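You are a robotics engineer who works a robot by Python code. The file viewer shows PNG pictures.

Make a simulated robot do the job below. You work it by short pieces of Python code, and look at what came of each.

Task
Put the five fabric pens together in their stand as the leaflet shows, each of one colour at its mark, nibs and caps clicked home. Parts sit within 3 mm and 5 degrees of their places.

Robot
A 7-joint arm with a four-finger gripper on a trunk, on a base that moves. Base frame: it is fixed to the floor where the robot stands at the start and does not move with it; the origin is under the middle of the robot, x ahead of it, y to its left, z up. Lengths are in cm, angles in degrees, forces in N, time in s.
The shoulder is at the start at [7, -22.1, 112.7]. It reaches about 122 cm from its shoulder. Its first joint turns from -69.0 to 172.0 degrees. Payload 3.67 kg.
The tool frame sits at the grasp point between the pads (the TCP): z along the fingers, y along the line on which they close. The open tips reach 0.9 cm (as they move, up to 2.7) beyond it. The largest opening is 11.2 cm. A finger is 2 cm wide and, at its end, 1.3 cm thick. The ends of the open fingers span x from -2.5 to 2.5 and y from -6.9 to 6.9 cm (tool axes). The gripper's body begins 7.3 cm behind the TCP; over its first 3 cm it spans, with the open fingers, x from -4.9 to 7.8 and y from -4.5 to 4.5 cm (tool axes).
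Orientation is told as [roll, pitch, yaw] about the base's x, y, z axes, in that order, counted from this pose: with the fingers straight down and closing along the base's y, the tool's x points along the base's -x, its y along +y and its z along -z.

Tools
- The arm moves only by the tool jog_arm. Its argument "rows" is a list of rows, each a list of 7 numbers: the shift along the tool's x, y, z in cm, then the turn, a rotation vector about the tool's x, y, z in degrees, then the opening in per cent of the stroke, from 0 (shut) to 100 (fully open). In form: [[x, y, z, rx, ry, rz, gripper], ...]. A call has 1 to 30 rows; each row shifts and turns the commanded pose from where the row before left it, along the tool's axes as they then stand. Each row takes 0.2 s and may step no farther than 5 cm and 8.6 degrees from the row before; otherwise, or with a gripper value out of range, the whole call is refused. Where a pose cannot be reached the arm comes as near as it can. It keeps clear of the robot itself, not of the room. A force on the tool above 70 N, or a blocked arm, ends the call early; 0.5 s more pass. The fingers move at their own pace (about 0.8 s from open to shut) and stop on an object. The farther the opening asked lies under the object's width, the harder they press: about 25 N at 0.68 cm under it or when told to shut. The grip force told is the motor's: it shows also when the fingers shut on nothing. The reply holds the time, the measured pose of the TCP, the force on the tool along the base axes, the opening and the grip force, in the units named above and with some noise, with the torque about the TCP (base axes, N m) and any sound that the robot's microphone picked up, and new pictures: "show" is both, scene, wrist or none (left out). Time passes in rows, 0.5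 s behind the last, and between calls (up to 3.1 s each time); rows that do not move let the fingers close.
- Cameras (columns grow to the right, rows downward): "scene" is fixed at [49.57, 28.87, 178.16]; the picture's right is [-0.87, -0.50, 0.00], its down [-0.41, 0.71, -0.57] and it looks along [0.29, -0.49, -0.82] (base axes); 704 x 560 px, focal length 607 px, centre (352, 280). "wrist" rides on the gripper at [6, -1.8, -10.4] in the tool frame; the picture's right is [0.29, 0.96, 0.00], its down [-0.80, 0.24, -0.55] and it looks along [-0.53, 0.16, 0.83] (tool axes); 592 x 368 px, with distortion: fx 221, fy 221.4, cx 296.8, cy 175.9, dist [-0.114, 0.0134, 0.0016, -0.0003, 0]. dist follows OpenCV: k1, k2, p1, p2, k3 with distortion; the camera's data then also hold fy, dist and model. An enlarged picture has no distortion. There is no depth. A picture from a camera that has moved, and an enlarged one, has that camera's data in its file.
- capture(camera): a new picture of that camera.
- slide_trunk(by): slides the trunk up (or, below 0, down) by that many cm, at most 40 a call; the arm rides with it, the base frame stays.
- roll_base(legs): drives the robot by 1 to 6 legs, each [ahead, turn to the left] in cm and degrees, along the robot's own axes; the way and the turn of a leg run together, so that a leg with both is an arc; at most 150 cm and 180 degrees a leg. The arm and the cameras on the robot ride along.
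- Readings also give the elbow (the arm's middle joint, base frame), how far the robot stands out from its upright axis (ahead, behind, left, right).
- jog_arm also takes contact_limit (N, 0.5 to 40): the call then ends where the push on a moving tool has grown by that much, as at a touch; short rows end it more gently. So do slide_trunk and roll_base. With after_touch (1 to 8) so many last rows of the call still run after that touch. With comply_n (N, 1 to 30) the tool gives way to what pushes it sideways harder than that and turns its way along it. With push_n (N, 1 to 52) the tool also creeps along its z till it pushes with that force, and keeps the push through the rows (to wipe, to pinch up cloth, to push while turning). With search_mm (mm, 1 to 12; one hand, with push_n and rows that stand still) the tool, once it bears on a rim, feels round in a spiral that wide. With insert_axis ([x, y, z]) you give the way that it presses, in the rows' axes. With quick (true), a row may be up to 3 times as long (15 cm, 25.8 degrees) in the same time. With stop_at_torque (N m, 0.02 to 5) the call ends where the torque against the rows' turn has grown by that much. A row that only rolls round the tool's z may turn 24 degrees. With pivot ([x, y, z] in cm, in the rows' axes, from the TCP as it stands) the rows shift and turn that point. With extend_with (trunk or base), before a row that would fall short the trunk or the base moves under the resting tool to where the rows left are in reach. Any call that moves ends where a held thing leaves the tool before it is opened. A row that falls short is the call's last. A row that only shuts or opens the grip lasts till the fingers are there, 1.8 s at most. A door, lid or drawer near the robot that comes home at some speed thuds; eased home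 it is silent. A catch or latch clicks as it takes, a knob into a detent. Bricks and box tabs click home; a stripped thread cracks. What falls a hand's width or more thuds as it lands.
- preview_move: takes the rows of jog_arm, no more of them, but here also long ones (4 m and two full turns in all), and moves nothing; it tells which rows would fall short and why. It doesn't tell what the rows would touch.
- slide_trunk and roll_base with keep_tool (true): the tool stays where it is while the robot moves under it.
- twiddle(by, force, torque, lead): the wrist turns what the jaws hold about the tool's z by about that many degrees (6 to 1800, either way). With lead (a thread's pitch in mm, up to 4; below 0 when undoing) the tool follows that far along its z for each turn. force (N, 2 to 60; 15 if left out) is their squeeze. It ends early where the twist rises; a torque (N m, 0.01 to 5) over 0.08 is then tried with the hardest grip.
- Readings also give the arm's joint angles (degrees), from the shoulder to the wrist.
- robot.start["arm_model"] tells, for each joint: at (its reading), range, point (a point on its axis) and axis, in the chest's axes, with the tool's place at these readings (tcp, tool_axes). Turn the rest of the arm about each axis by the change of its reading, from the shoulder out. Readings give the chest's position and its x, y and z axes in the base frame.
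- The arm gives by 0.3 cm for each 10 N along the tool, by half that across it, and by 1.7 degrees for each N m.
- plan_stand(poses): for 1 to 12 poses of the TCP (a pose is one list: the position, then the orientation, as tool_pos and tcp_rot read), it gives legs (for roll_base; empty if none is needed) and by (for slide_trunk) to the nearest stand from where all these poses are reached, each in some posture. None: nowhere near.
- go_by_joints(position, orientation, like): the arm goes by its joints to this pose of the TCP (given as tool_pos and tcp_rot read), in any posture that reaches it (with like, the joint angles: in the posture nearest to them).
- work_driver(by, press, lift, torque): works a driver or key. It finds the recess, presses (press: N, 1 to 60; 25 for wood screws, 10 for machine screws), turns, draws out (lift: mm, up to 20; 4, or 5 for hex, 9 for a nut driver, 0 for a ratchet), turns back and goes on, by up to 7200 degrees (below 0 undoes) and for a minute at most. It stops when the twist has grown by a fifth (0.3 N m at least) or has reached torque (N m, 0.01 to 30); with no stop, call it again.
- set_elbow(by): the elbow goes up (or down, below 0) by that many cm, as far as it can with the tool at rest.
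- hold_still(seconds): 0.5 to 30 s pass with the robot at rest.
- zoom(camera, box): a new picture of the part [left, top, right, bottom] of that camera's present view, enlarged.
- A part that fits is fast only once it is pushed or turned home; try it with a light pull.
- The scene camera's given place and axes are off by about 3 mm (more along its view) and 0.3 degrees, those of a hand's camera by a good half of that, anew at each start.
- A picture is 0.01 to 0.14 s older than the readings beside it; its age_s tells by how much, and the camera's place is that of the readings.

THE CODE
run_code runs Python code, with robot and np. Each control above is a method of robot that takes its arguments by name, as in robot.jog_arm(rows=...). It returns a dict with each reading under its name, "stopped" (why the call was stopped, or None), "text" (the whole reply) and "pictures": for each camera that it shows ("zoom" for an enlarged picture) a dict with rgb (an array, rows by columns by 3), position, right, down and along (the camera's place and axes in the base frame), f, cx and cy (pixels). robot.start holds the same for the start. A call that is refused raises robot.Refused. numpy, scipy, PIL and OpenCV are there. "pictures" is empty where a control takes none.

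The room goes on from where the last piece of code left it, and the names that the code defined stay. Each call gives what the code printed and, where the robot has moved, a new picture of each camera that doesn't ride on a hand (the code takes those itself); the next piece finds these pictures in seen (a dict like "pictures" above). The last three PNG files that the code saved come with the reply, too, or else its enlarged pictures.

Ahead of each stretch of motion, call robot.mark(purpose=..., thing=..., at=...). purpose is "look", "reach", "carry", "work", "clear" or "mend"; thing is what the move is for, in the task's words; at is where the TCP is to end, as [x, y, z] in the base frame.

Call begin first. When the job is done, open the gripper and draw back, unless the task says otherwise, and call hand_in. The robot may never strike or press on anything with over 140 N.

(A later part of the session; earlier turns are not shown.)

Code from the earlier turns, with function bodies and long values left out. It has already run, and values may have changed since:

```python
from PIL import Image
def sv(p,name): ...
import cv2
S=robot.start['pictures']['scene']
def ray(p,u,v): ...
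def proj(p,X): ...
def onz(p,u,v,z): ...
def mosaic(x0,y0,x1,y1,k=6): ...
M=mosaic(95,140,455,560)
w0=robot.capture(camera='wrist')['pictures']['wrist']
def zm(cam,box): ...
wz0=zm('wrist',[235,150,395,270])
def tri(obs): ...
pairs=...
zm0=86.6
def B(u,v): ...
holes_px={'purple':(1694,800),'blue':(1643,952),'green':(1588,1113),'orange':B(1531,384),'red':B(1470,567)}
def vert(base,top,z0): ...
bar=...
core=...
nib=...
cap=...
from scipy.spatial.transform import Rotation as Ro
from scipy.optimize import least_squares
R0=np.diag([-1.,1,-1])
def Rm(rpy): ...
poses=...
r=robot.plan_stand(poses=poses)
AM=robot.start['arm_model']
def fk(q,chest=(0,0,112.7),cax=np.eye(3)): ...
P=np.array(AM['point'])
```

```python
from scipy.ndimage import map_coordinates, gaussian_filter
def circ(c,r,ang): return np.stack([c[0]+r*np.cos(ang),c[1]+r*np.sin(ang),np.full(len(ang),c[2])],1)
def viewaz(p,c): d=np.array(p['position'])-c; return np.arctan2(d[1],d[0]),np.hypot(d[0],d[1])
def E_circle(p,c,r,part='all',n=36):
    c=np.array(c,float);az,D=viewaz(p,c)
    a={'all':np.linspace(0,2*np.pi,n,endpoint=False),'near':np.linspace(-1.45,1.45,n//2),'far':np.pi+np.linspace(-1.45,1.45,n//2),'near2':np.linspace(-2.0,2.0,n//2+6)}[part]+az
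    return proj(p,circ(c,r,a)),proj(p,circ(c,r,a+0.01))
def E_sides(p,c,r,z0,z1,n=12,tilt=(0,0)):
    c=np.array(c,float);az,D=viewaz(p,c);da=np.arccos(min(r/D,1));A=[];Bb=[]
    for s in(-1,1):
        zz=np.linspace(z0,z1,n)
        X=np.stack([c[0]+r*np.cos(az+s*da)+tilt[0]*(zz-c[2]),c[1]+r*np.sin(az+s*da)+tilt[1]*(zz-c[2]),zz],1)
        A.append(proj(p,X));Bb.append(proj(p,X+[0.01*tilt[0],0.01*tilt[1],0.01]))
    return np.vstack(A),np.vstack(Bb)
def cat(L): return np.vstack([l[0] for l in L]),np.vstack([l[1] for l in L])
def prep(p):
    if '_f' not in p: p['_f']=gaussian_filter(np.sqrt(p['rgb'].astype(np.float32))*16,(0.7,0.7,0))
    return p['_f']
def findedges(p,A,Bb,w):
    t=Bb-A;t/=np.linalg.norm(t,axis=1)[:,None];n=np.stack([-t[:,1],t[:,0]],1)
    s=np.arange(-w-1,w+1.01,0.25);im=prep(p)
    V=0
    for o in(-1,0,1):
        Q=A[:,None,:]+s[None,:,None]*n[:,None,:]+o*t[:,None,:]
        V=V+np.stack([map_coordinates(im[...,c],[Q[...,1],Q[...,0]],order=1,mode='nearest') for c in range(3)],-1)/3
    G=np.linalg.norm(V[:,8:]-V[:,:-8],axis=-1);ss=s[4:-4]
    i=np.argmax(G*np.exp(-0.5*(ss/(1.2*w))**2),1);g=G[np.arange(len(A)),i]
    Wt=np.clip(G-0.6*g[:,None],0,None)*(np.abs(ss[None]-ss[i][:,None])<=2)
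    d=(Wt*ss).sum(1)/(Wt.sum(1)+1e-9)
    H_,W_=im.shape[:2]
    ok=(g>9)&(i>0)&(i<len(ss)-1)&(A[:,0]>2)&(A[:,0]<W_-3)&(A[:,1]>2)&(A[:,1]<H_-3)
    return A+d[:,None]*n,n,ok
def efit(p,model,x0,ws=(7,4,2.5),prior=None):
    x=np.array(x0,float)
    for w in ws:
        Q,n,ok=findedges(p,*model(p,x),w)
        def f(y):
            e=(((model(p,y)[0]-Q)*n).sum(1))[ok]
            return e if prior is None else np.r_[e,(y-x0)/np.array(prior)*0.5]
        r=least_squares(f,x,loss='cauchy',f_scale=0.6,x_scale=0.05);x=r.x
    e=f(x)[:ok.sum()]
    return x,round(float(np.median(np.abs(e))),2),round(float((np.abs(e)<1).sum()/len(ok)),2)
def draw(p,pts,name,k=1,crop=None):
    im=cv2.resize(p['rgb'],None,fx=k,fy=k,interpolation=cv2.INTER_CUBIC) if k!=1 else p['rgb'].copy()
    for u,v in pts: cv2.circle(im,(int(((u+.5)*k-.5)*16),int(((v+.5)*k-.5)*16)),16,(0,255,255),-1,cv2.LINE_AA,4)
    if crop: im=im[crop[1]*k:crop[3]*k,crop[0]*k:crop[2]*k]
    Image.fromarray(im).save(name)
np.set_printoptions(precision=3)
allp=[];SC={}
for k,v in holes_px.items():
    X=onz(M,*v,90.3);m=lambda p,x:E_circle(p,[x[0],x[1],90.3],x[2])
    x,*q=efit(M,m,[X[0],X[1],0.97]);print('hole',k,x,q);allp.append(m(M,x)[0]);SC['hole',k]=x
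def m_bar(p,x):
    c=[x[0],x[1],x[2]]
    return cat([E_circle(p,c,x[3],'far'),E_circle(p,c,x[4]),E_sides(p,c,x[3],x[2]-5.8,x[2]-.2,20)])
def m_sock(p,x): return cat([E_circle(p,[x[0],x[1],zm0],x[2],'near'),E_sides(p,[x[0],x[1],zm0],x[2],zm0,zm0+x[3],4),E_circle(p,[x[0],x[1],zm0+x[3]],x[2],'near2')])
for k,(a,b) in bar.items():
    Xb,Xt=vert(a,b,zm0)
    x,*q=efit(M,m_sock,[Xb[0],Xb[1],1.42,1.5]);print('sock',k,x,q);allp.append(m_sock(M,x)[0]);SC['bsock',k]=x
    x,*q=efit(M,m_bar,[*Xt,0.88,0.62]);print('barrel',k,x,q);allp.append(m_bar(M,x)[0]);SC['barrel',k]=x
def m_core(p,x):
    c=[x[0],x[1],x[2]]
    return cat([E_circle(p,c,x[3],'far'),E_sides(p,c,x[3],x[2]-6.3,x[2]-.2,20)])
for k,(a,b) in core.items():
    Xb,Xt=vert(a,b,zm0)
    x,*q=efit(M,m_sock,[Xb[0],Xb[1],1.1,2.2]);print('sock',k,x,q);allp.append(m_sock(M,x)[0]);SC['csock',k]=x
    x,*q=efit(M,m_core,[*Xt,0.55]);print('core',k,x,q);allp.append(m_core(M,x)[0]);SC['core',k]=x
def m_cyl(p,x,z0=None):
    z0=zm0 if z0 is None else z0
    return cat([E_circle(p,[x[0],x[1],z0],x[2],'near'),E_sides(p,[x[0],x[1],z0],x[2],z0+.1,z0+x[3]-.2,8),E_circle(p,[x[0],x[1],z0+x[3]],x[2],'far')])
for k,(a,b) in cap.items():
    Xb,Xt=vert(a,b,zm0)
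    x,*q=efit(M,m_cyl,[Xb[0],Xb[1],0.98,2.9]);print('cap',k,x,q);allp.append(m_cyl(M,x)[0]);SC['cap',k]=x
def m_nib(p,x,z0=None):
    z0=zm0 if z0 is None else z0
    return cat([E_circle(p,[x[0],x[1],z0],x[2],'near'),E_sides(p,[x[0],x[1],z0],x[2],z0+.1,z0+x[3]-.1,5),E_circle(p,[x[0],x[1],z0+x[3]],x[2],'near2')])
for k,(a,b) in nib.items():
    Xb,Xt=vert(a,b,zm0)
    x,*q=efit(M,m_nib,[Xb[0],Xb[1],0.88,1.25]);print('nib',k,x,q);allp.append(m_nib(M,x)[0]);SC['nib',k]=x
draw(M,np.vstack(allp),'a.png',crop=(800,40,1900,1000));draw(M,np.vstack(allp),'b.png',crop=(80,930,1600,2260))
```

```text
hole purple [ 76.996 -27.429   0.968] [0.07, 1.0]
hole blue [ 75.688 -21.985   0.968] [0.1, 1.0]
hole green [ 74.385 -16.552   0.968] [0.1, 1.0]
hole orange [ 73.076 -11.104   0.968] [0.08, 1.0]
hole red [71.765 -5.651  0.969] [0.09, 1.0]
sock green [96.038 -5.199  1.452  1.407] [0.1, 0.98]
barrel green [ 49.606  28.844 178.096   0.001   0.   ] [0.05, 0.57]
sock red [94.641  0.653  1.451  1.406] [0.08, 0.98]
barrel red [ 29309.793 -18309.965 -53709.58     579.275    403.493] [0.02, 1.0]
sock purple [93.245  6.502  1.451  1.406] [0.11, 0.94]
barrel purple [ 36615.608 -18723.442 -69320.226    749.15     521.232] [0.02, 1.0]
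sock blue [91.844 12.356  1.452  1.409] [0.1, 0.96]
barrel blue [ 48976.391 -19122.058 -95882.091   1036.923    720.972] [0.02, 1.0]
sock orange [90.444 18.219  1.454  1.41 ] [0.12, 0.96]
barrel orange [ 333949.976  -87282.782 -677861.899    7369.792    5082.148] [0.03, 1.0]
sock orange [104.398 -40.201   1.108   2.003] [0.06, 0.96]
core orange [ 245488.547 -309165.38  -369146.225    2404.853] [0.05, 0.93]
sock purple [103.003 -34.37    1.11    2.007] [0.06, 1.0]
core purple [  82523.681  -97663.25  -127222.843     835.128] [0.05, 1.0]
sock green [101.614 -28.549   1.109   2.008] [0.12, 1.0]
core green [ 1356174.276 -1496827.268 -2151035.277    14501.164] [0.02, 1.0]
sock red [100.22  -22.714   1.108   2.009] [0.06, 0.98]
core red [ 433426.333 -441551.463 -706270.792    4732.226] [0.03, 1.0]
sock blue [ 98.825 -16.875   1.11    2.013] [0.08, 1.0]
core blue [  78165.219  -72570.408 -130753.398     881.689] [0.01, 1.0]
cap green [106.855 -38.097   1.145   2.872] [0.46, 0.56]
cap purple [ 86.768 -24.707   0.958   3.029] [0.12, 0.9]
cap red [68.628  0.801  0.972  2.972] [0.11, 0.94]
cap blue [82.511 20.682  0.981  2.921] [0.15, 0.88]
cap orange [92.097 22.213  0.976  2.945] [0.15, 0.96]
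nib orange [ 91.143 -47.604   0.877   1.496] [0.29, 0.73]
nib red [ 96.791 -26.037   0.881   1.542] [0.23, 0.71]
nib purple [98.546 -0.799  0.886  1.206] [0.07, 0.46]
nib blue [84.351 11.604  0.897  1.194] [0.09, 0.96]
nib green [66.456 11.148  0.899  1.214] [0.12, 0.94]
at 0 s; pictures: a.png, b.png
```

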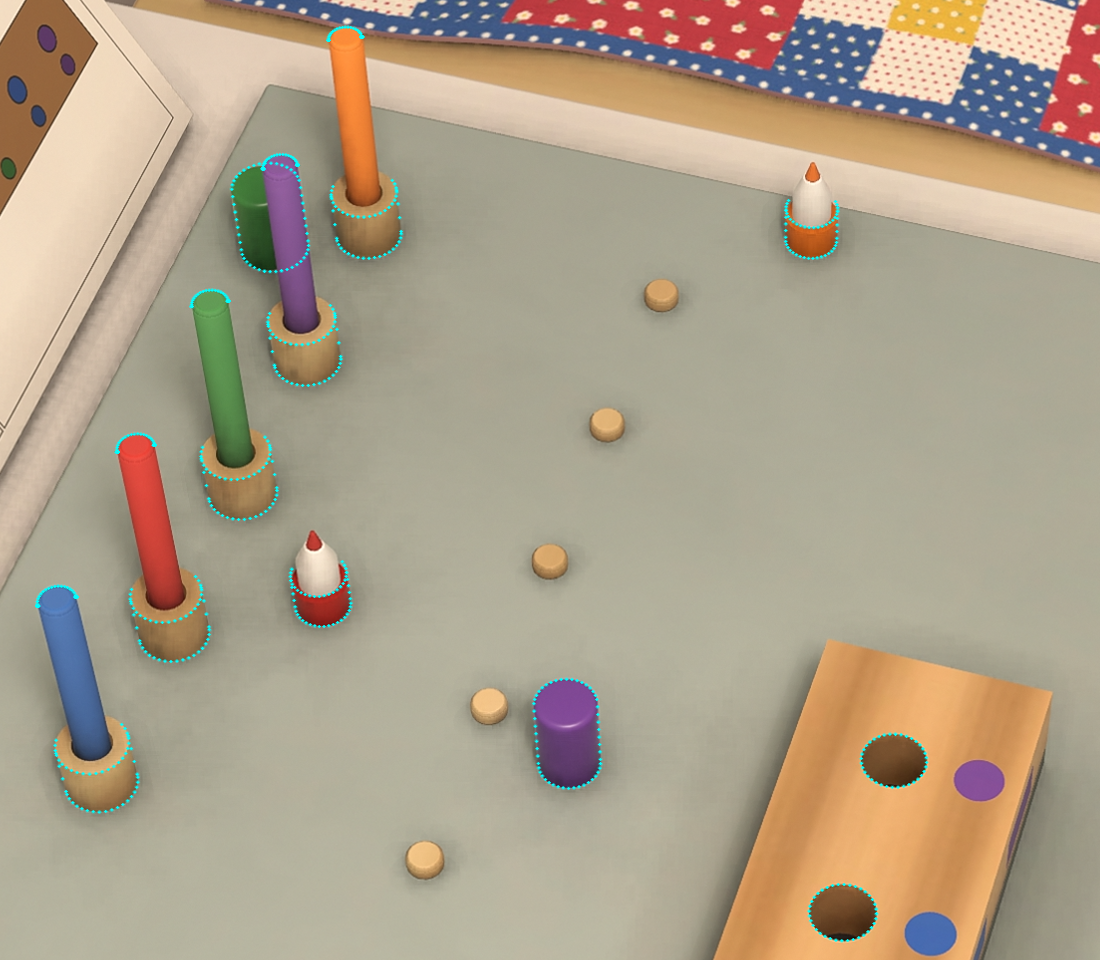

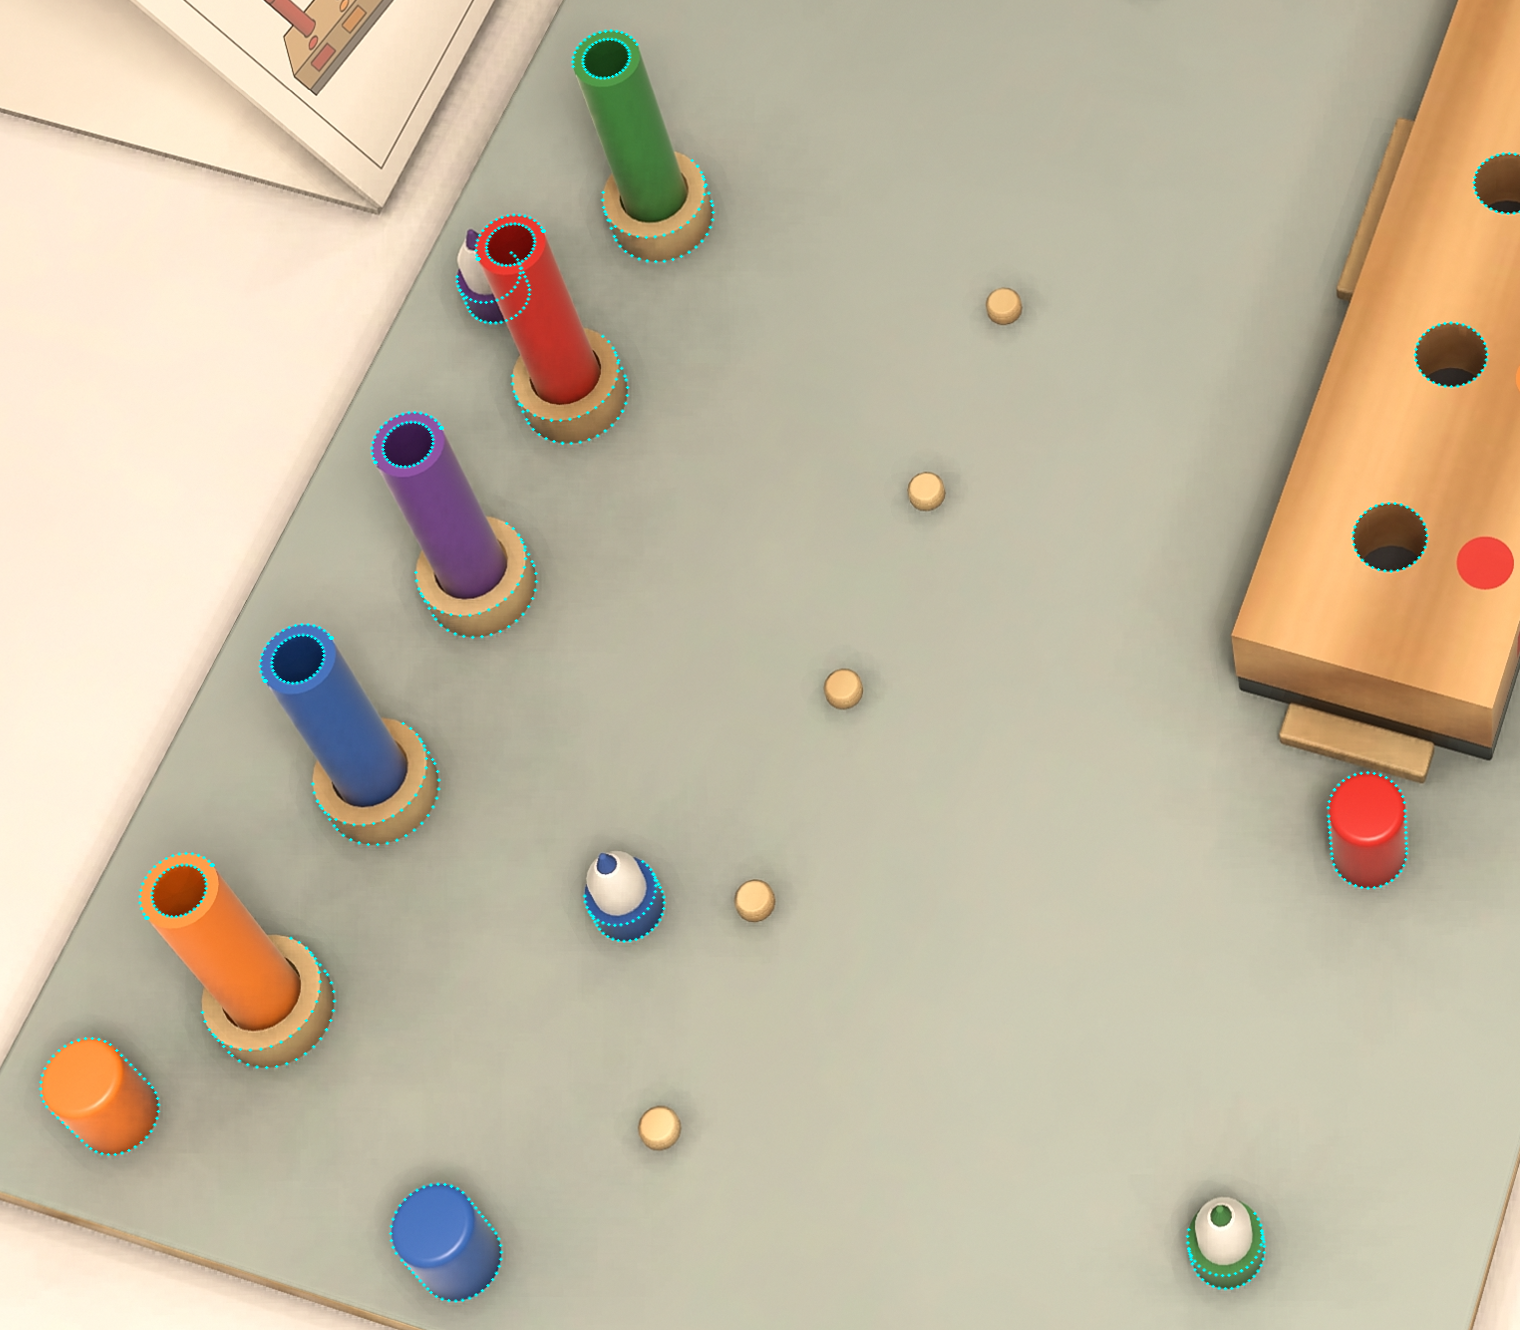

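```python
for k in bar:
    s=SC['bsock',k]
    x,*q=efit(M,m_bar,[s[0],s[1],95.1,0.88,0.62],prior=[.02,.02,3,1,1]);print('barrel',k,x,x[:2]-s[:2],q);SC['barrel',k]=x
for k in core:
    s=SC['csock',k]
    x,*q=efit(M,m_core,[s[0],s[1],95.6,0.53],prior=[.02,.02,3,1]);print('core',k,x,x[:2]-s[:2],q);SC['core',k]=x
for k,(a,b) in nib.items():
    x0=np.array([*SC['nib',k][:2],0.895,1.2]);x,*q=efit(M,m_nib,x0,ws=(3,2),prior=[1,1,.005,.01]);print('nib',k,x,q);SC['nib',k]=x
x,*q=efit(M,m_cyl,[107.05,-37.98,0.98,2.95],ws=(4,2),prior=[1,1,.002,.005]);print(x,q);SC['cap','green']=x
# stand corners
for n,(u,v) in dict(a=(1628,680),b=(1852,732),c=B(1312,665),d=B(1573,738)).items(): print(n,onz(M,u,v,90.3))
print('bottom corner',onz(M,*B(1571,790),86.6),onz(M,*B(1319,719),86.6),'wood/dark',vert(B(1571,790),B(1571.5,777),86.6))
def ik(pos,R,q0,chest):
    lo=np.array([r[0] for r in AM['range']]);hi=np.array([r[1] for r in AM['range']])
    def f(q):
        p,Rr,_=fk(q,chest);return np.r_[(p-pos)*10,Ro.from_matrix(Rr@R.T).as_rotvec()*500,(q-q0)*0.02]
    r=least_squares(f,np.clip(q0,lo+.1,hi-.1),bounds=(lo,hi));p,_,pts=fk(r.x,chest);return r.x,np.linalg.norm(p-pos),pts[3]
np.set_printoptions(precision=1)
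for dx in(15,20):
    for ps in poses:
        print(dx,ps,*ik(np.array(ps[:3]),Rm(ps[3:]),np.array(AM['at']),np.array([dx,0,112.7])))
np.set_printoptions(precision=3)
```

```text
barrel green [96.027 -5.218 95.163  0.877  0.622] [-0.01 -0.02] [0.22, 0.98]
barrel red [94.633  0.635 95.182  0.882  0.621] [-0.008 -0.018] [0.25, 0.89]
barrel purple [93.239  6.477 95.172  0.881  0.622] [-0.007 -0.026] [0.26, 0.94]
barrel blue [91.839 12.331 95.183  0.885  0.622] [-0.005 -0.025] [0.23, 0.93]
barrel orange [90.44  18.192 95.174  0.898  0.622] [-0.003 -0.027] [0.31, 0.97]
core orange [104.389 -40.207  95.626   0.551] [-0.009 -0.007] [0.14, 0.9]
core purple [102.993 -34.378  95.64    0.554] [-0.01  -0.008] [0.15, 0.98]
core green [101.607 -28.556  95.623   0.557] [-0.008 -0.007] [0.17, 1.0]
core red [100.212 -22.722  95.614   0.554] [-0.008 -0.008] [0.16, 1.0]
core blue [ 98.816 -16.886  95.625   0.559] [-0.01  -0.011] [0.17, 1.0]
nib orange [ 91.153 -47.616   0.891   1.186] [0.09, 0.94]
nib red [ 96.797 -26.044   0.89    1.191] [0.09, 0.88]
nib purple [98.544 -0.828  0.911  1.201] [0.12, 0.48]
nib blue [84.349 11.605  0.896  1.198] [0.09, 0.96]
nib green [66.457 11.147  0.899  1.202] [0.12, 0.98]
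[106.949 -37.931   0.98    2.983] [0.23, 0.48]
a [ 80.858 -30.35   90.3  ]
b [ 74.083 -32.01   90.3  ]
c [73.872 -1.239 90.3  ]
d [67.052 -2.888 90.3  ]
bottom corner [67.114 -2.943 86.6  ] [73.914 -1.296 86.6  ] wood/dark (array([67.114, -2.943, 86.6  ]), array([67.108, -2.946, 87.498]))
15 [107, -38, 90, 0, 0, 13] [122.    2.9 -15.1  69.2  13.9 -54.3 -31.8] 0.0006001874713597072 [ 67.8 -25.6 137.3]
15 [104.4, -40.3, 106, 0, 0, 13] [133.5   3.  -17.6  70.7  11.9 -64.1 -32.7] 0.0005615726842295019 [ 62.  -26.  145.9]
15 [92.2, 22.2, 90, 0, 0, 13] [129.8 -23.   23.6  76.6  -5.9 -49.7  23. ] 0.0009449603413563465 [ 60.5  -0.4 140.4]
15 [90.5, 18.2, 104, 0, 0, 13] [144.1 -23.   19.8  81.4   6.8 -57.3  12.8] 0.0006689433568018885 [ 52.6  -0.6 149.1]
15 [66.4, 11.2, 90, 0, 0, 13] [154.4 -23.   30.1 121.3  11.8 -25.6  13.2] 0.0008275190226618357 [ 45.2  -0.1 153.9]
15 [71.7, -5.6, 96, 0, 0, 13] [158.7 -19.7   9.9 125.2  27.2 -32.6 -19.6] 0.00034665315159379426 [ 43.1  -4.  156.8]
15 [77, -27.4, 108, 0, 0, 13] [161.9  -6.8 -11.2 117.9  13.7 -46.3 -31.2] 0.00013814812957510829 [ 41.5 -16.6 160.8]
15 [91, -47.6, 90, 0, 0, 13] [135.   10.8 -18.   94.    8.2 -40.5 -39.5] 0.00025591940546214987 [ 60.4 -32.9 146.3]
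15 [68.6, 0.9, 90, 0, 0, -77] [154.9 -23.   17.8 126.1  29.1 -25.2  76.6] 0.0011965494681824413 [ 45.2  -0.7 154.2]
20 [107, -38, 90, 0, 0, 13] [126.9   2.9 -14.6  79.5  13.3 -48.8 -33. ] 0.0004131666145863637 [ 70.6 -25.6 141.1]
20 [104.4, -40.3, 106, 0, 0, 13] [138.8   2.7 -17.6  80.6  11.1 -59.5 -33.8] 0.00038168048203454516 [ 63.8 -25.6 149.4]
20 [92.2, 22.2, 90, 0, 0, 13] [134.2 -23.   26.3  84.8  -5.9 -45.4  25.3] 0.0009157290122670258 [ 63.2  -0.3 143.3]
20 [90.5, 18.2, 104, 0, 0, 13] [149.1 -23.   22.6  89.2   8.  -53.8  13.5] 0.0006188310683120269 [ 54.2  -0.5 151.6]
20 [66.4, 11.2, 90, 0, 0, 13] [157.6 -23.   34.3 126.6  12.7 -22.6  15.5] 0.0009651561977628015 [ 47.7   0.1 155.1]
20 [71.7, -5.6, 96, 0, 0, 13] [162.4 -18.9  13.1 131.4  28.  -29.6 -19.2] 0.00041207489311093906 [ 45.2  -4.5 158.3]
20 [77, -27.4, 108, 0, 0, 13] [166.3  -6.8 -11.  124.4  13.2 -44.1 -31.8] 0.00016924500787648473 [ 42.7 -16.6 162.1]
20 [91, -47.6, 90, 0, 0, 13] [138.9  11.6 -18.9 101.6   6.8 -36.3 -40.2] 0.00021491667763952224 [ 62.9 -33.7 148.7]
20 [68.6, 0.9, 90, 0, 0, -77] [158.3 -23.   21.6 131.9  32.5 -22.1  75.5] 0.0012961685303608957 [ 47.6  -0.5 155.5]
at 0 s; pictures: none, as the robot has not moved
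```

```python
LOG=[]
def brief(r):
    LOG.append({k:v for k,v in r.items() if k!='pictures'})
    t=r['text']
    keep=[l for l in t.split('\n') if not l.startswith(('elbow','trunk travel','robot x','stands out','chest','joint angles'))]
    print(' | '.join(keep))
robot.mark(purpose='reach',thing='purple barrel',at=[93.2,6.5,95.0])
r=robot.roll_base(legs=[[18,0]]);print(r['text']);last=r
w1=robot.capture(camera='wrist')['pictures']['wrist']
Image.fromarray(w1['rgb']).resize((1184,736),Image.LANCZOS).save('a.png')
```

```text
clock: 2.0
tool_pos: [72.85, -48.55, 117.9]
tcp_rot: [-0.1, -0.1, 0.1]
contact_force: [-0.7, -0.5, -0.1]
moment: [0.01, 0.01, 0.0]
grip_width: 11.17
grasp_force: 0.1
joint angles: [169.2, 1.1, -31.6, 113.2, 5.6, -57.1, -34.4]
elbow: [37.57, -25.05, 163.13]
trunk travel left (down, up): [-57.5, 26.5]
robot x, y, heading: [17.95, -0.06, 0.3]
stands out: [61.6, 28.0, 30.0, 56.6]
chest position: [18.04, -0.08, 112.8]
chest axes: [[1.0, 0.0017, 0.0004], [-0.0017, 1.0, 0.0003], [-0.0004, -0.0003, 1.0]]
at 2 s; pictures: scene, a.png
```

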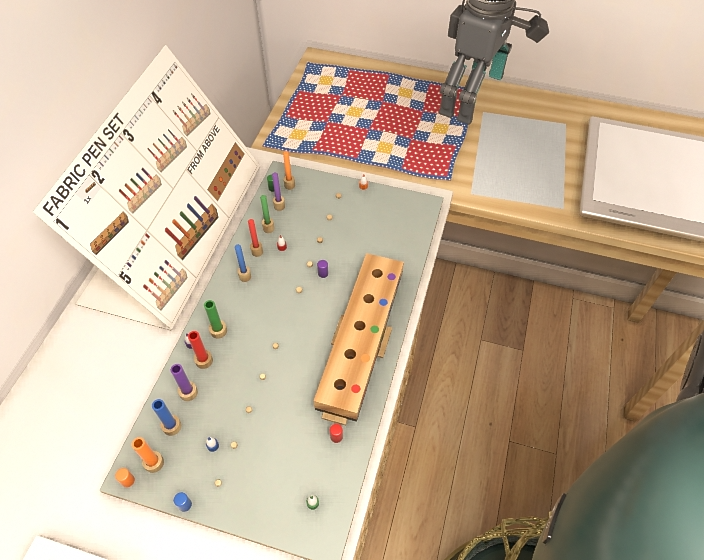

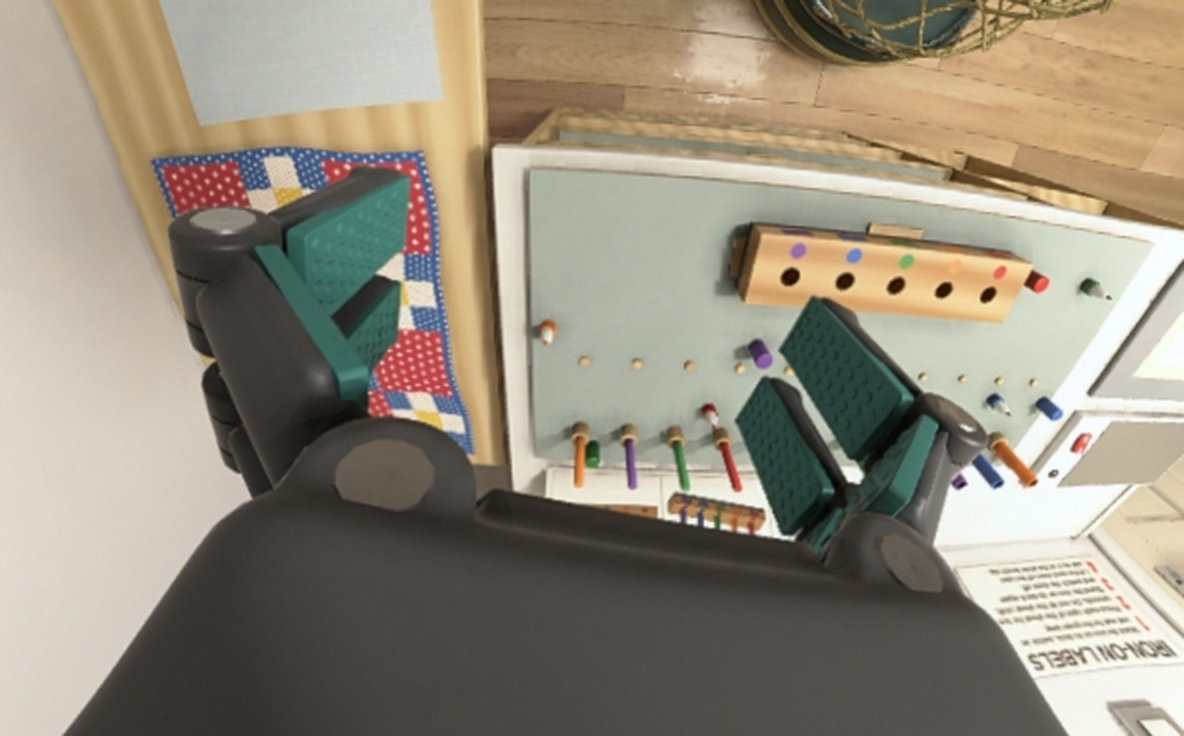

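```python
def wviews(boxes,extra=4):
    ps=[zm('wrist',b) for b in boxes]
    rs=[robot.capture(camera='wrist') for i in range(extra)]
    al=ps+[r['pictures']['wrist'] for r in rs]
    pos=np.array([p['position'] for p in al]);Rs=Ro.from_matrix(np.array([np.stack([p['right'],p['down'],p['along']],1) for p in al]))
    Rmn=Rs.mean()
    print('pose noise',pos.std(0),np.degrees((Rs*Rmn.inv()).as_rotvec()).std(0))
    Rr=Rmn.as_matrix()
    for p in al: p['position']=pos.mean(0);p['right'],p['down'],p['along']=Rr.T
    return ps,al[-1],rs
V1,w1,rs=wviews([[360,100,460,165],[440,110,570,180],[260,155,390,250]])
print(rs[0].keys(),rs[0]['text'],rs[0]['clock'] if 'clock' in rs[0] else '')
for p,n in zip(V1,'abc'):
    pts=[E_circle(p,[*SC['hole',k][:2],90.3],.97)[0] for k in holes_px]+[m_sock(p,SC['csock',k])[0] for k in core]+[m_nib(p,SC['nib',k])[0] for k in core]+[m_cyl(p,SC['cap',k])[0] for k in core]
    draw(p,np.vstack(pts),n+'.png',k=2)
```

```text
pose noise [0. 0. 0.] [0. 0. 0.]
dict_keys(['stopped', 'text', 'taken', 'pictures']) taken
at 2 s; pictures: a.png, b.png, c.png
```

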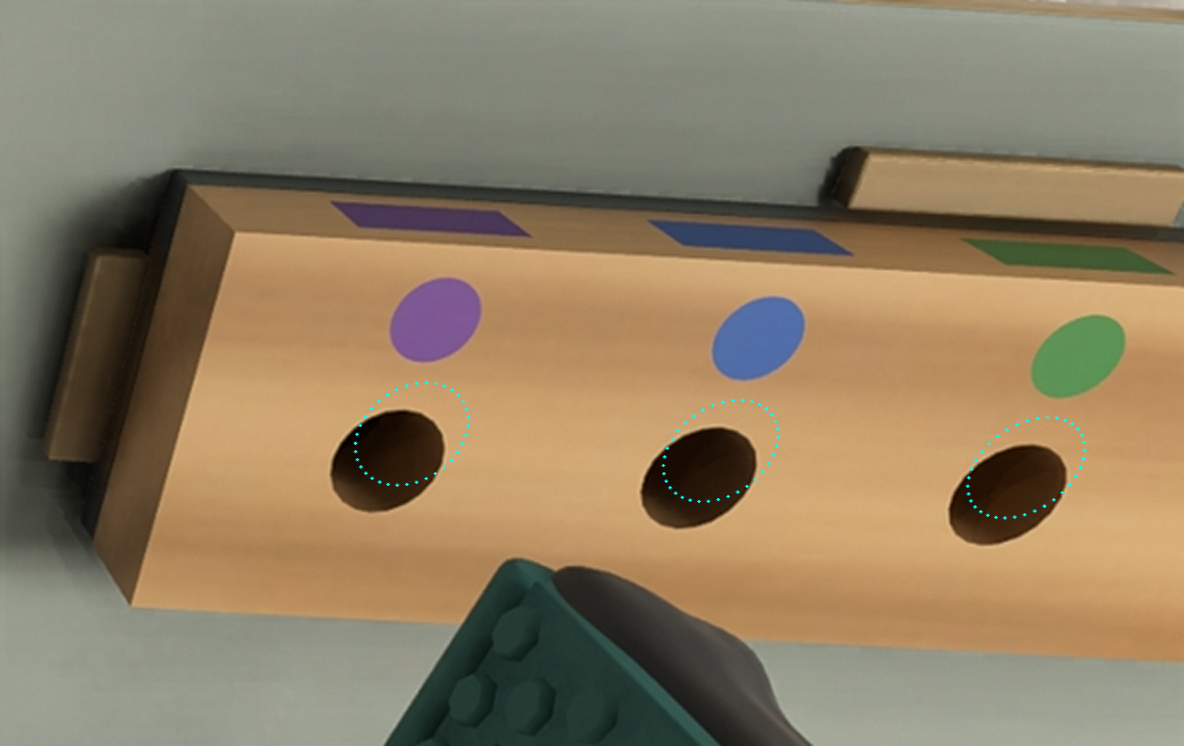

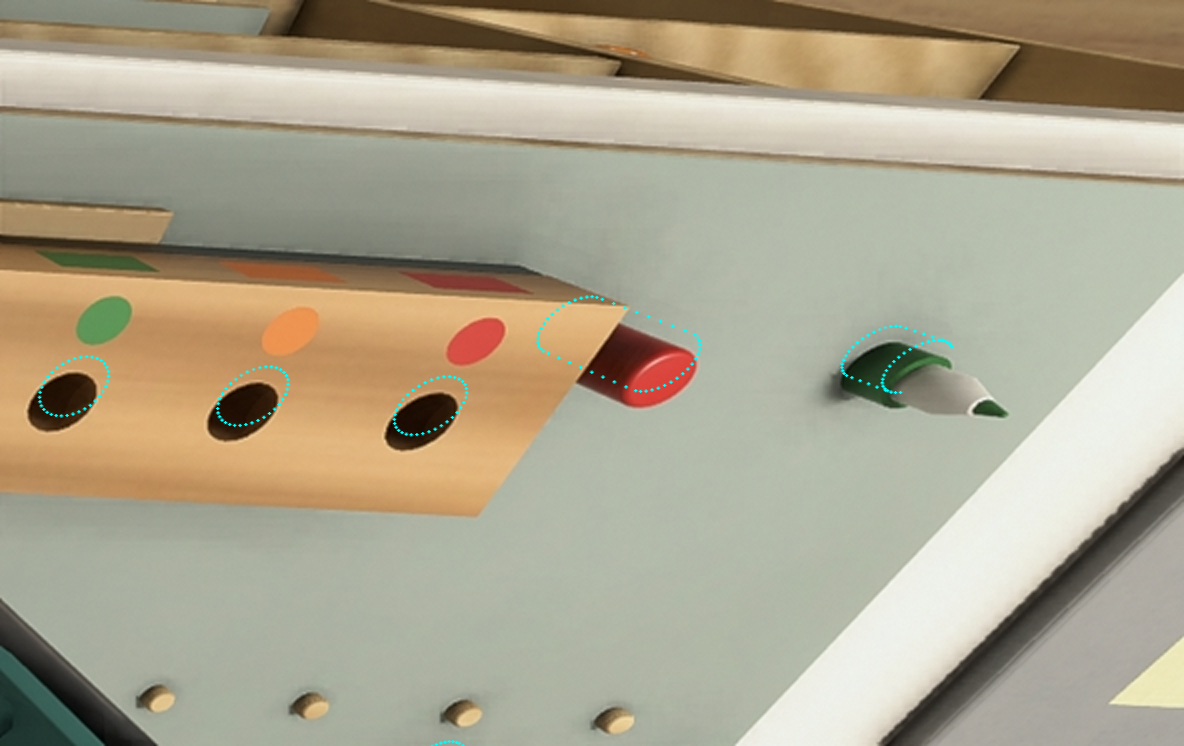

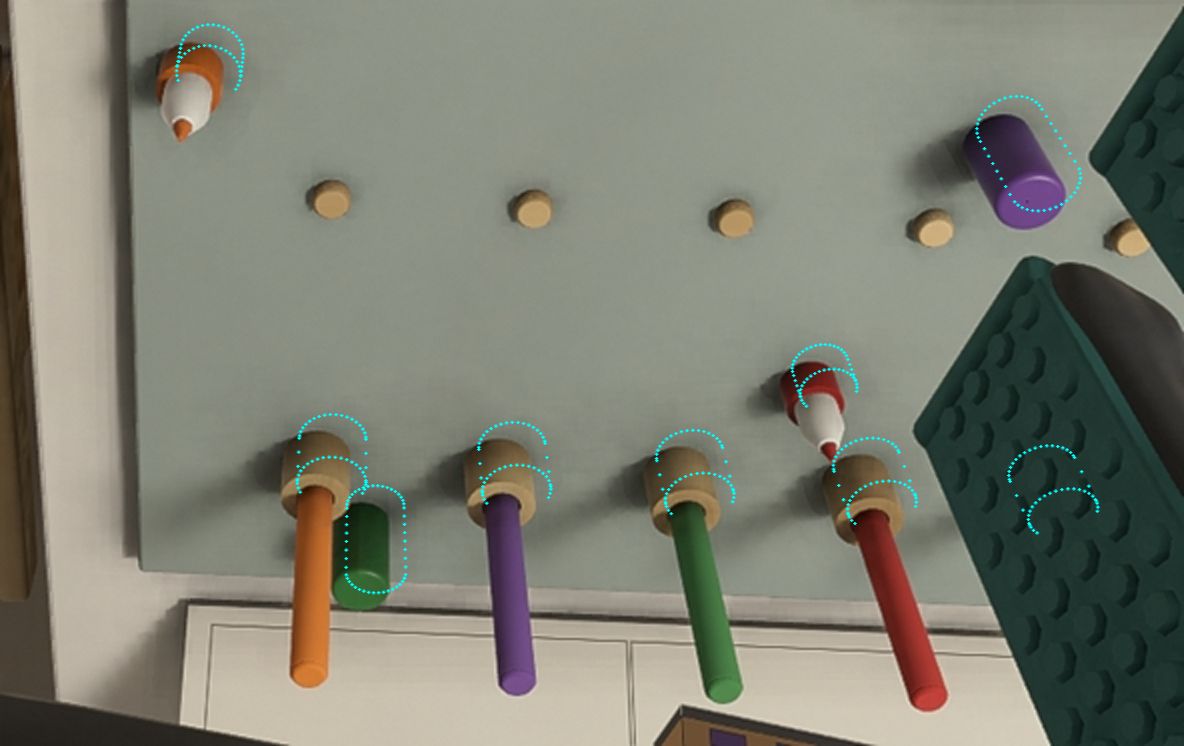

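```python
CE={'scene':np.zeros(6),'wrist':np.zeros(6)}
def camR(p): return np.stack([p['right'],p['down'],p['along']],1)
def ortho(R):
    u,s,vt=np.linalg.svd(R);return u@vt
def ctype(p): return 'scene' if p.get('_raw',p)['position'][2]>170 else 'wrist'
def cor(p,ce=None):
    raw=p.get('_raw',p);e=(ce or CE)[ctype(p)]
    R=ortho(camR(raw));q=dict(p);q['_raw']=raw
    q['position']=np.array(raw['position'])+R@e[:3]
    R2=R@Ro.from_rotvec(e[3:],degrees=True).as_matrix();q['right'],q['down'],q['along']=R2.T
    return q
OBS=[]  # (type, pos, R, key, dir, sigma_rad)
def addobs(p,key,X,sig=0.02):
    raw=p.get('_raw',p);d=camR(p).T@(np.array(X)-p['position']);D=np.linalg.norm(d)
    OBS.append((ctype(p),np.array(raw['position']),ortho(camR(raw)),key,d/D,sig/D))
DZ={'hole':3.7,'bsock':0.7,'csock':1.0,'cap':1.5,'nib':0.6}
for (t,k),x in SC.items():
    if t in DZ and (t,k) not in[('cap','green'),('nib','purple')]: addobs(M,(t,k),[x[0],x[1],86.6+DZ[t]],0.015)
LM={key:x[:2].copy() for key,x in SC.items() if key[0] in DZ};ZM=86.6;HS=3.7
def mdl(t):
    if t=='hole': return lambda p,x:E_circle(p,[x[0],x[1],ZM+HS],.968)
    def sock(r,h): return lambda p,x:cat([E_circle(p,[x[0],x[1],ZM],r,'near'),E_sides(p,[x[0],x[1],ZM],r,ZM,ZM+h,4),E_circle(p,[x[0],x[1],ZM+h],r,'near2')])
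    if t=='bsock': return sock(1.45,1.4)
    if t=='csock': return sock(1.108,2.0)
    if t=='cap': return lambda p,x:m_cyl(p,[x[0],x[1],.975,2.97],ZM)
    if t=='nib': return lambda p,x:m_nib(p,[x[0],x[1],.895,1.2],ZM)
def measure(p,key,off=(0,0),add=True,ws=(7,4,2.5),minq=0.75,sig=0.02):
    p=cor(p);t=key[0]
    x,e,q=efit(p,mdl(t),LM[key]+off,ws=ws)
    good=q>=minq
    print(key,x,'d',x-LM[key],e,q,'' if good else 'REJ')
    if add and good: addobs(p,key,[x[0],x[1],ZM+(HS if t=='hole' else DZ[t])],sig)
    return x,mdl(t)(p,x)[0]
EXTRA=[]
def BA():
    global ZM,HS
    keys=sorted({o[3] for o in OBS});ix={k:i for i,k in enumerate(keys)}
    views=sorted({tuple(o[1]) for o in OBS if o[0]=='wrist'});vi={v:i for i,v in enumerate(views)}
    nk=len(keys)
    x0=np.r_[CE['scene'],CE['wrist'],ZM,HS,np.concatenate([LM[k] for k in keys]),np.zeros(6*len(views))]
    T=np.array([o[0]=='wrist' for o in OBS]);Pp=np.array([o[1] for o in OBS]);RR=np.array([o[2] for o in OBS]);I=np.array([ix[o[3]] for o in OBS]);Dd=np.array([o[4] for o in OBS]);Sg=np.array([o[5] for o in OBS])
    VI=np.array([vi.get(tuple(o[1]),0) for o in OBS])
    dz=np.array([DZ[k[0]] for k in keys]);ish=np.array([k[0]=='hole' for k in keys])
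    def f(x):
        X=np.c_[x[14:14+2*nk].reshape(-1,2),x[12]+np.where(ish,x[13],dz)]
        ve=x[14+2*nk:].reshape(-1,6)
        e=np.where(T[:,None],x[6:12]+ve[VI],x[:6])
        c=np.einsum('nji,nj->ni',RR,X[I]-Pp)-e[:,:3]
        c=Ro.from_rotvec(-e[:,3:],degrees=True).apply(c);c/=np.linalg.norm(c,axis=1)[:,None]
        return np.r_[((c-Dd)/Sg[:,None]).ravel(),x[:3]/[.3,.3,.5],x[3:6]/.3,x[6:9]/.17,x[9:12]/.17,(ve/[.01,.01,.01,.015,.015,.015]).ravel(),[g(x) for g in EXTRA]]
    r=least_squares(f,x0,loss='soft_l1',f_scale=2,x_scale=0.1);x=r.x
    C=np.linalg.inv(r.jac.T@r.jac);sd=np.sqrt(np.diag(C))
    CE['scene']=x[:6];CE['wrist']=x[6:12];ZM=x[12];HS=x[13]
    for k in keys: LM[k]=x[14+2*ix[k]:16+2*ix[k]]
    res=np.linalg.norm(r.fun[:3*len(OBS)].reshape(-1,3),axis=1)
    print('scene',x[:6],'\nwrist',x[6:12],'sd',sd[6:12],'\nZM',ZM,sd[12],'HS',HS,'res rms',np.sqrt((res**2).mean()),'max',res.max(),OBS[res.argmax()][3],'xy sd',sd[14:14+2*nk].mean())
    print('view errs',np.abs(x[14+2*nk:]).reshape(-1,6).max(0))
off=np.array([.65,-.2])
for k in['purple','blue','green']: measure(V1[0],('hole',k),off)
for key in[('hole','orange'),('hole','red'),('nib','green')]: measure(V1[1],key,off)
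for key in[('csock',k) for k in['orange','purple','green','red']]+[('nib','orange'),('nib','red'),('cap','purple'),('cap','green')]: measure(V1[2],key,off)
for key in[('hole','purple'),('nib','orange'),('nib','red'),('cap','purple')]: measure(wz0,key,off,sig=.03)
BA()
for k,v in LM.items(): print(k,v,v-SC[k][:2])
```

```text
('hole', 'purple') [ 77.581 -27.563] d [ 0.585 -0.134] 0.1 1.0 
('hole', 'blue') [ 76.255 -22.04 ] d [ 0.567 -0.055] 0.08 1.0 
('hole', 'green') [ 74.929 -16.511] d [0.544 0.04 ] 0.13 1.0 
('hole', 'orange') [ 73.604 -11.005] d [0.528 0.099] 0.14 1.0 
('hole', 'red') [72.277 -5.474] d [0.512 0.177] 0.16 1.0 
('nib', 'green') [66.887 10.68 ] d [ 0.43  -0.467] 0.37 0.4 REJ
('csock', 'orange') [105.245 -40.505] d [ 0.847 -0.304] 0.18 0.88 
('csock', 'purple') [103.835 -34.598] d [ 0.831 -0.228] 0.11 0.9 
('csock', 'green') [102.426 -28.683] d [ 0.812 -0.134] 0.11 0.94 
('csock', 'red') [101.018 -22.767] d [ 0.799 -0.053] 0.07 0.94 
('nib', 'orange') [ 91.882 -48.02 ] d [ 0.729 -0.404] 0.12 0.77 
('nib', 'red') [ 97.577 -26.121] d [ 0.78  -0.077] 0.13 0.67 REJ
('cap', 'purple') [ 87.466 -24.765] d [ 0.698 -0.058] 0.14 0.96 
('cap', 'green') [107.861 -38.182] d [ 0.911 -0.251] 0.25 0.73 REJ
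('hole', 'purple') [ 77.761 -27.668] d [ 0.766 -0.24 ] 0.27 1.0 
('nib', 'orange') [ 92.121 -48.04 ] d [ 0.968 -0.424] 0.29 0.58 REJ
('nib', 'red') [ 97.791 -26.168] d [ 0.994 -0.124] 0.29 0.69 REJ
('cap', 'purple') [ 87.65  -24.845] d [ 0.882 -0.139] 0.17 1.0 
scene [-0.11  -0.185  0.07   0.244 -0.014 -0.185] 
wrist [ 0.042 -0.053 -0.005 -0.057  0.019 -0.202] sd [0.161 0.163 0.159 0.109 0.094 0.092] 
ZM 87.05177769719717 0.20618108760344728 HS 3.6354627990529544 res rms 0.22713592974001448 max 0.7016270017829289 ('cap', 'purple') xy sd 0.18950578833472081
view errs [0.002 0.001 0.    0.001 0.003 0.001]
('hole', 'purple') [ 77.388 -27.819] [ 0.392 -0.39 ]
('hole', 'blue') [ 76.058 -22.366] [ 0.37 -0.38]
('hole', 'green') [ 74.731 -16.924] [ 0.346 -0.372]
('hole', 'orange') [ 73.404 -11.481] [ 0.328 -0.377]
('hole', 'red') [72.073 -6.031] [ 0.309 -0.38 ]
('bsock', 'green') [96.279 -5.506] [ 0.241 -0.308]
('bsock', 'red') [94.856  0.336] [ 0.215 -0.317]
('bsock', 'purple') [93.434  6.172] [ 0.189 -0.33 ]
('bsock', 'blue') [92.008 12.01 ] [ 0.164 -0.346]
('bsock', 'orange') [90.584 17.852] [ 0.141 -0.366]
('csock', 'orange') [104.812 -40.523] [ 0.414 -0.322]
('csock', 'purple') [103.388 -34.684] [ 0.385 -0.314]
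('csock', 'green') [101.967 -28.85 ] [ 0.352 -0.301]
('csock', 'red') [100.544 -23.012] [ 0.324 -0.298]
('csock', 'blue') [ 99.121 -17.173] [ 0.296 -0.298]
('cap', 'green') [106.949 -37.931] [0. 0.]
('cap', 'purple') [ 87.127 -25.041] [ 0.359 -0.334]
('cap', 'red') [68.908  0.421] [ 0.279 -0.381]
('cap', 'blue') [82.666 20.29 ] [ 0.155 -0.392]
('cap', 'orange') [92.211 21.842] [ 0.114 -0.371]
('nib', 'orange') [ 91.609 -47.997] [ 0.457 -0.381]
('nib', 'red') [ 97.143 -26.358] [ 0.346 -0.314]
('nib', 'purple') [98.544 -0.828] [0. 0.]
('nib', 'blue') [84.54  11.239] [ 0.191 -0.365]
('nib', 'green') [66.707 10.735] [ 0.249 -0.412]
at 2 s; pictures: none, as the robot has not moved
```

```python
for rr,w in[(robot.start,w0),(last,w1)]:
    R=Rm(rr['tcp_rot']);print(R.T@(w['position']-np.array(rr['tool_pos'])),(R.T@camR(w)).T.round(4).tolist(), w['position'], rr['tool_pos'], fk(rr['joint angles'],np.array(rr['chest position']),rr['chest axes'])[0])
YAW=13.4
CMD={'p':np.array(last['tool_pos'],float),'R':Rm([0,0,0.05]),'g':100.}
def mkrows(wps,yaw=None,g=None,vmax=4.4,acc=1.5,blend=3.0,gwin=(0,0.6),ywin=(0,0.85),vend=None,R1=None,start=None):
    st=start or CMD
    pts=[np.array(st['p'],float)]+[np.array(w,float) for w in wps]
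    dense=[pts[0]]
    for i in range(1,len(pts)-1):
        a,b,c=pts[i-1],pts[i],pts[i+1];bl=blend[i-1] if hasattr(blend,'__len__') else blend
        la,lc=np.linalg.norm(b-a),np.linalg.norm(c-b)
        A=b+(a-b)/la*min(bl,la*(.95 if i==1 else .5));C=b+(c-b)/lc*min(bl,lc*(.95 if i==len(pts)-2 else .5))
        for t in np.linspace(0,1,15): dense.append((1-t)**2*A+2*t*(1-t)*b+t*t*C)
    dense.append(pts[-1]);dense=np.array(dense)
    s=np.r_[0,np.cumsum(np.linalg.norm(np.diff(dense,axis=0),axis=1))];Ls=s[-1]
    Ra=st['R'];Rb=R1 if R1 is not None else (Ra if yaw is None else Rm([0,0,yaw]))
    rv=Ro.from_matrix(Ra.T@Rb).as_rotvec();ang=np.degrees(np.linalg.norm(rv))
    g0=st['g'];g1=g0 if g is None else g
    sm=lambda u,w:(lambda t:0.5*t+0.5*t*t*(3-2*t))(np.clip((u-w[0])/(w[1]-w[0]),0,1))
    for n in range(1,31):
        v=np.minimum(np.minimum((np.arange(n)+.7)*acc,(np.arange(n)[::-1]+.5)*acc*.8+(vend or 0)),vmax)
        u=np.arange(n+1)/n
        if v.sum()>=Ls and ang*np.diff(sm(u,ywin)).max()<=8.3: break
    else: raise Exception('too long')
    ss=np.r_[0,np.cumsum(v)]/v.sum()*Ls
    P=np.stack([np.interp(ss,s,dense[:,j]) for j in range(3)],1)
    Rs=[Ra@Ro.from_rotvec(rv*t).as_matrix() for t in sm(u,ywin)]
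    rows=[]
    for i in range(n):
        gg=g0+(g1-g0)*np.clip((u[i+1]-gwin[0])/(gwin[1]-gwin[0]),0,1)
        rows.append([float(a) for a in [*(Rs[i].T@(P[i+1]-P[i])),*Ro.from_matrix(Rs[i].T@Rs[i+1]).as_rotvec(degrees=True),gg]])
    return rows,{'p':P[-1],'R':Rb,'g':g1}
def run(rows,end,**kw):
    global last
    r=robot.jog_arm(rows=rows,**kw);last=r;brief(r)
    CMD.update(end)
    print('   cmd',CMD['p'],'meas-cmd',np.array(r['tool_pos'])-CMD['p'],'stopped',r['stopped'])
    return r
def go(wps,kw={},**k): return run(*mkrows(wps,**k),**kw)
b=LM['bsock','purple']
rows,end=mkrows([[b[0]-3,b[1]-7,107],[b[0],b[1],101.5]],yaw=YAW,g=35,blend=8)
print(len(rows));print(robot.preview_move(rows=rows)['text'])
```

```text
[  5.902  -1.768 -10.167] [[0.2888, 0.9574, -0.0019], [-0.7976, 0.2394, -0.5536], [-0.5296, 0.1615, 0.8327]] [ 49.02 -50.46 128.11] [54.94, -48.71, 117.95] [ 54.859 -48.695 118.017]
[  5.845  -1.838 -10.367] [[0.288, 0.9576, -0.0035], [-0.7982, 0.238, -0.5534], [-0.5291, 0.1622, 0.8329]] [ 66.99 -50.38 128.26] [72.85, -48.55, 117.9] [ 73.019 -48.581 118.149]
17
every row is in reach
at 2 s; pictures: scene
```

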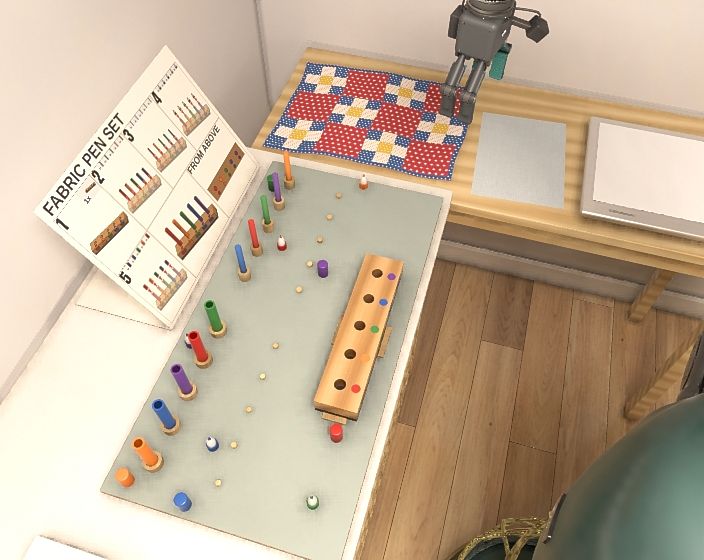

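```python
r=run(rows,end);print(r['joint angles'],r['chest position'])
w2=robot.capture(camera='wrist')['pictures']['wrist']
Image.fromarray(w2['rgb']).resize((1184,736),Image.LANCZOS).save('a.png')
def boxat(cam_pic,X,hw,hh=None):
    u,v=proj(cor(cam_pic),X)[0];hh=hh or hw*cam_pic['rgb'].shape[0]/cam_pic['rgb'].shape[1]
    H_,W_=cam_pic['rgb'].shape[:2]
    u=np.clip(u,hw,W_-hw);v=np.clip(v,hh,H_-hh)
    return [u-hw,v-hh,u+hw,v+hh]
g2=zm('scene',boxat(S,CMD['p']+[0,0,0],80));sv(g2,'b.png')
```

```text
clock: 6.0 | tool_pos: [93.32, 6.18, 101.64] | tcp_rot: [0.0, -0.1, 13.3] | contact_force: [0.0, 0.0, 0.3] | moment: [-0.01, 0.01, -0.01] | grip_width: 3.91 | grasp_force: 0.1 | joints allow a turn about the tool's z of: [0.0, -220.0]
   cmd [ 93.434   6.172 101.5  ] meas-cmd [-0.114  0.008  0.14 ] stopped None
[144.0, -12.5, 19.0, 91.8, -1.8, -50.4, 10.6] [18.07, -0.04, 112.83]
at 6 s; pictures: scene, a.png, b.png
```

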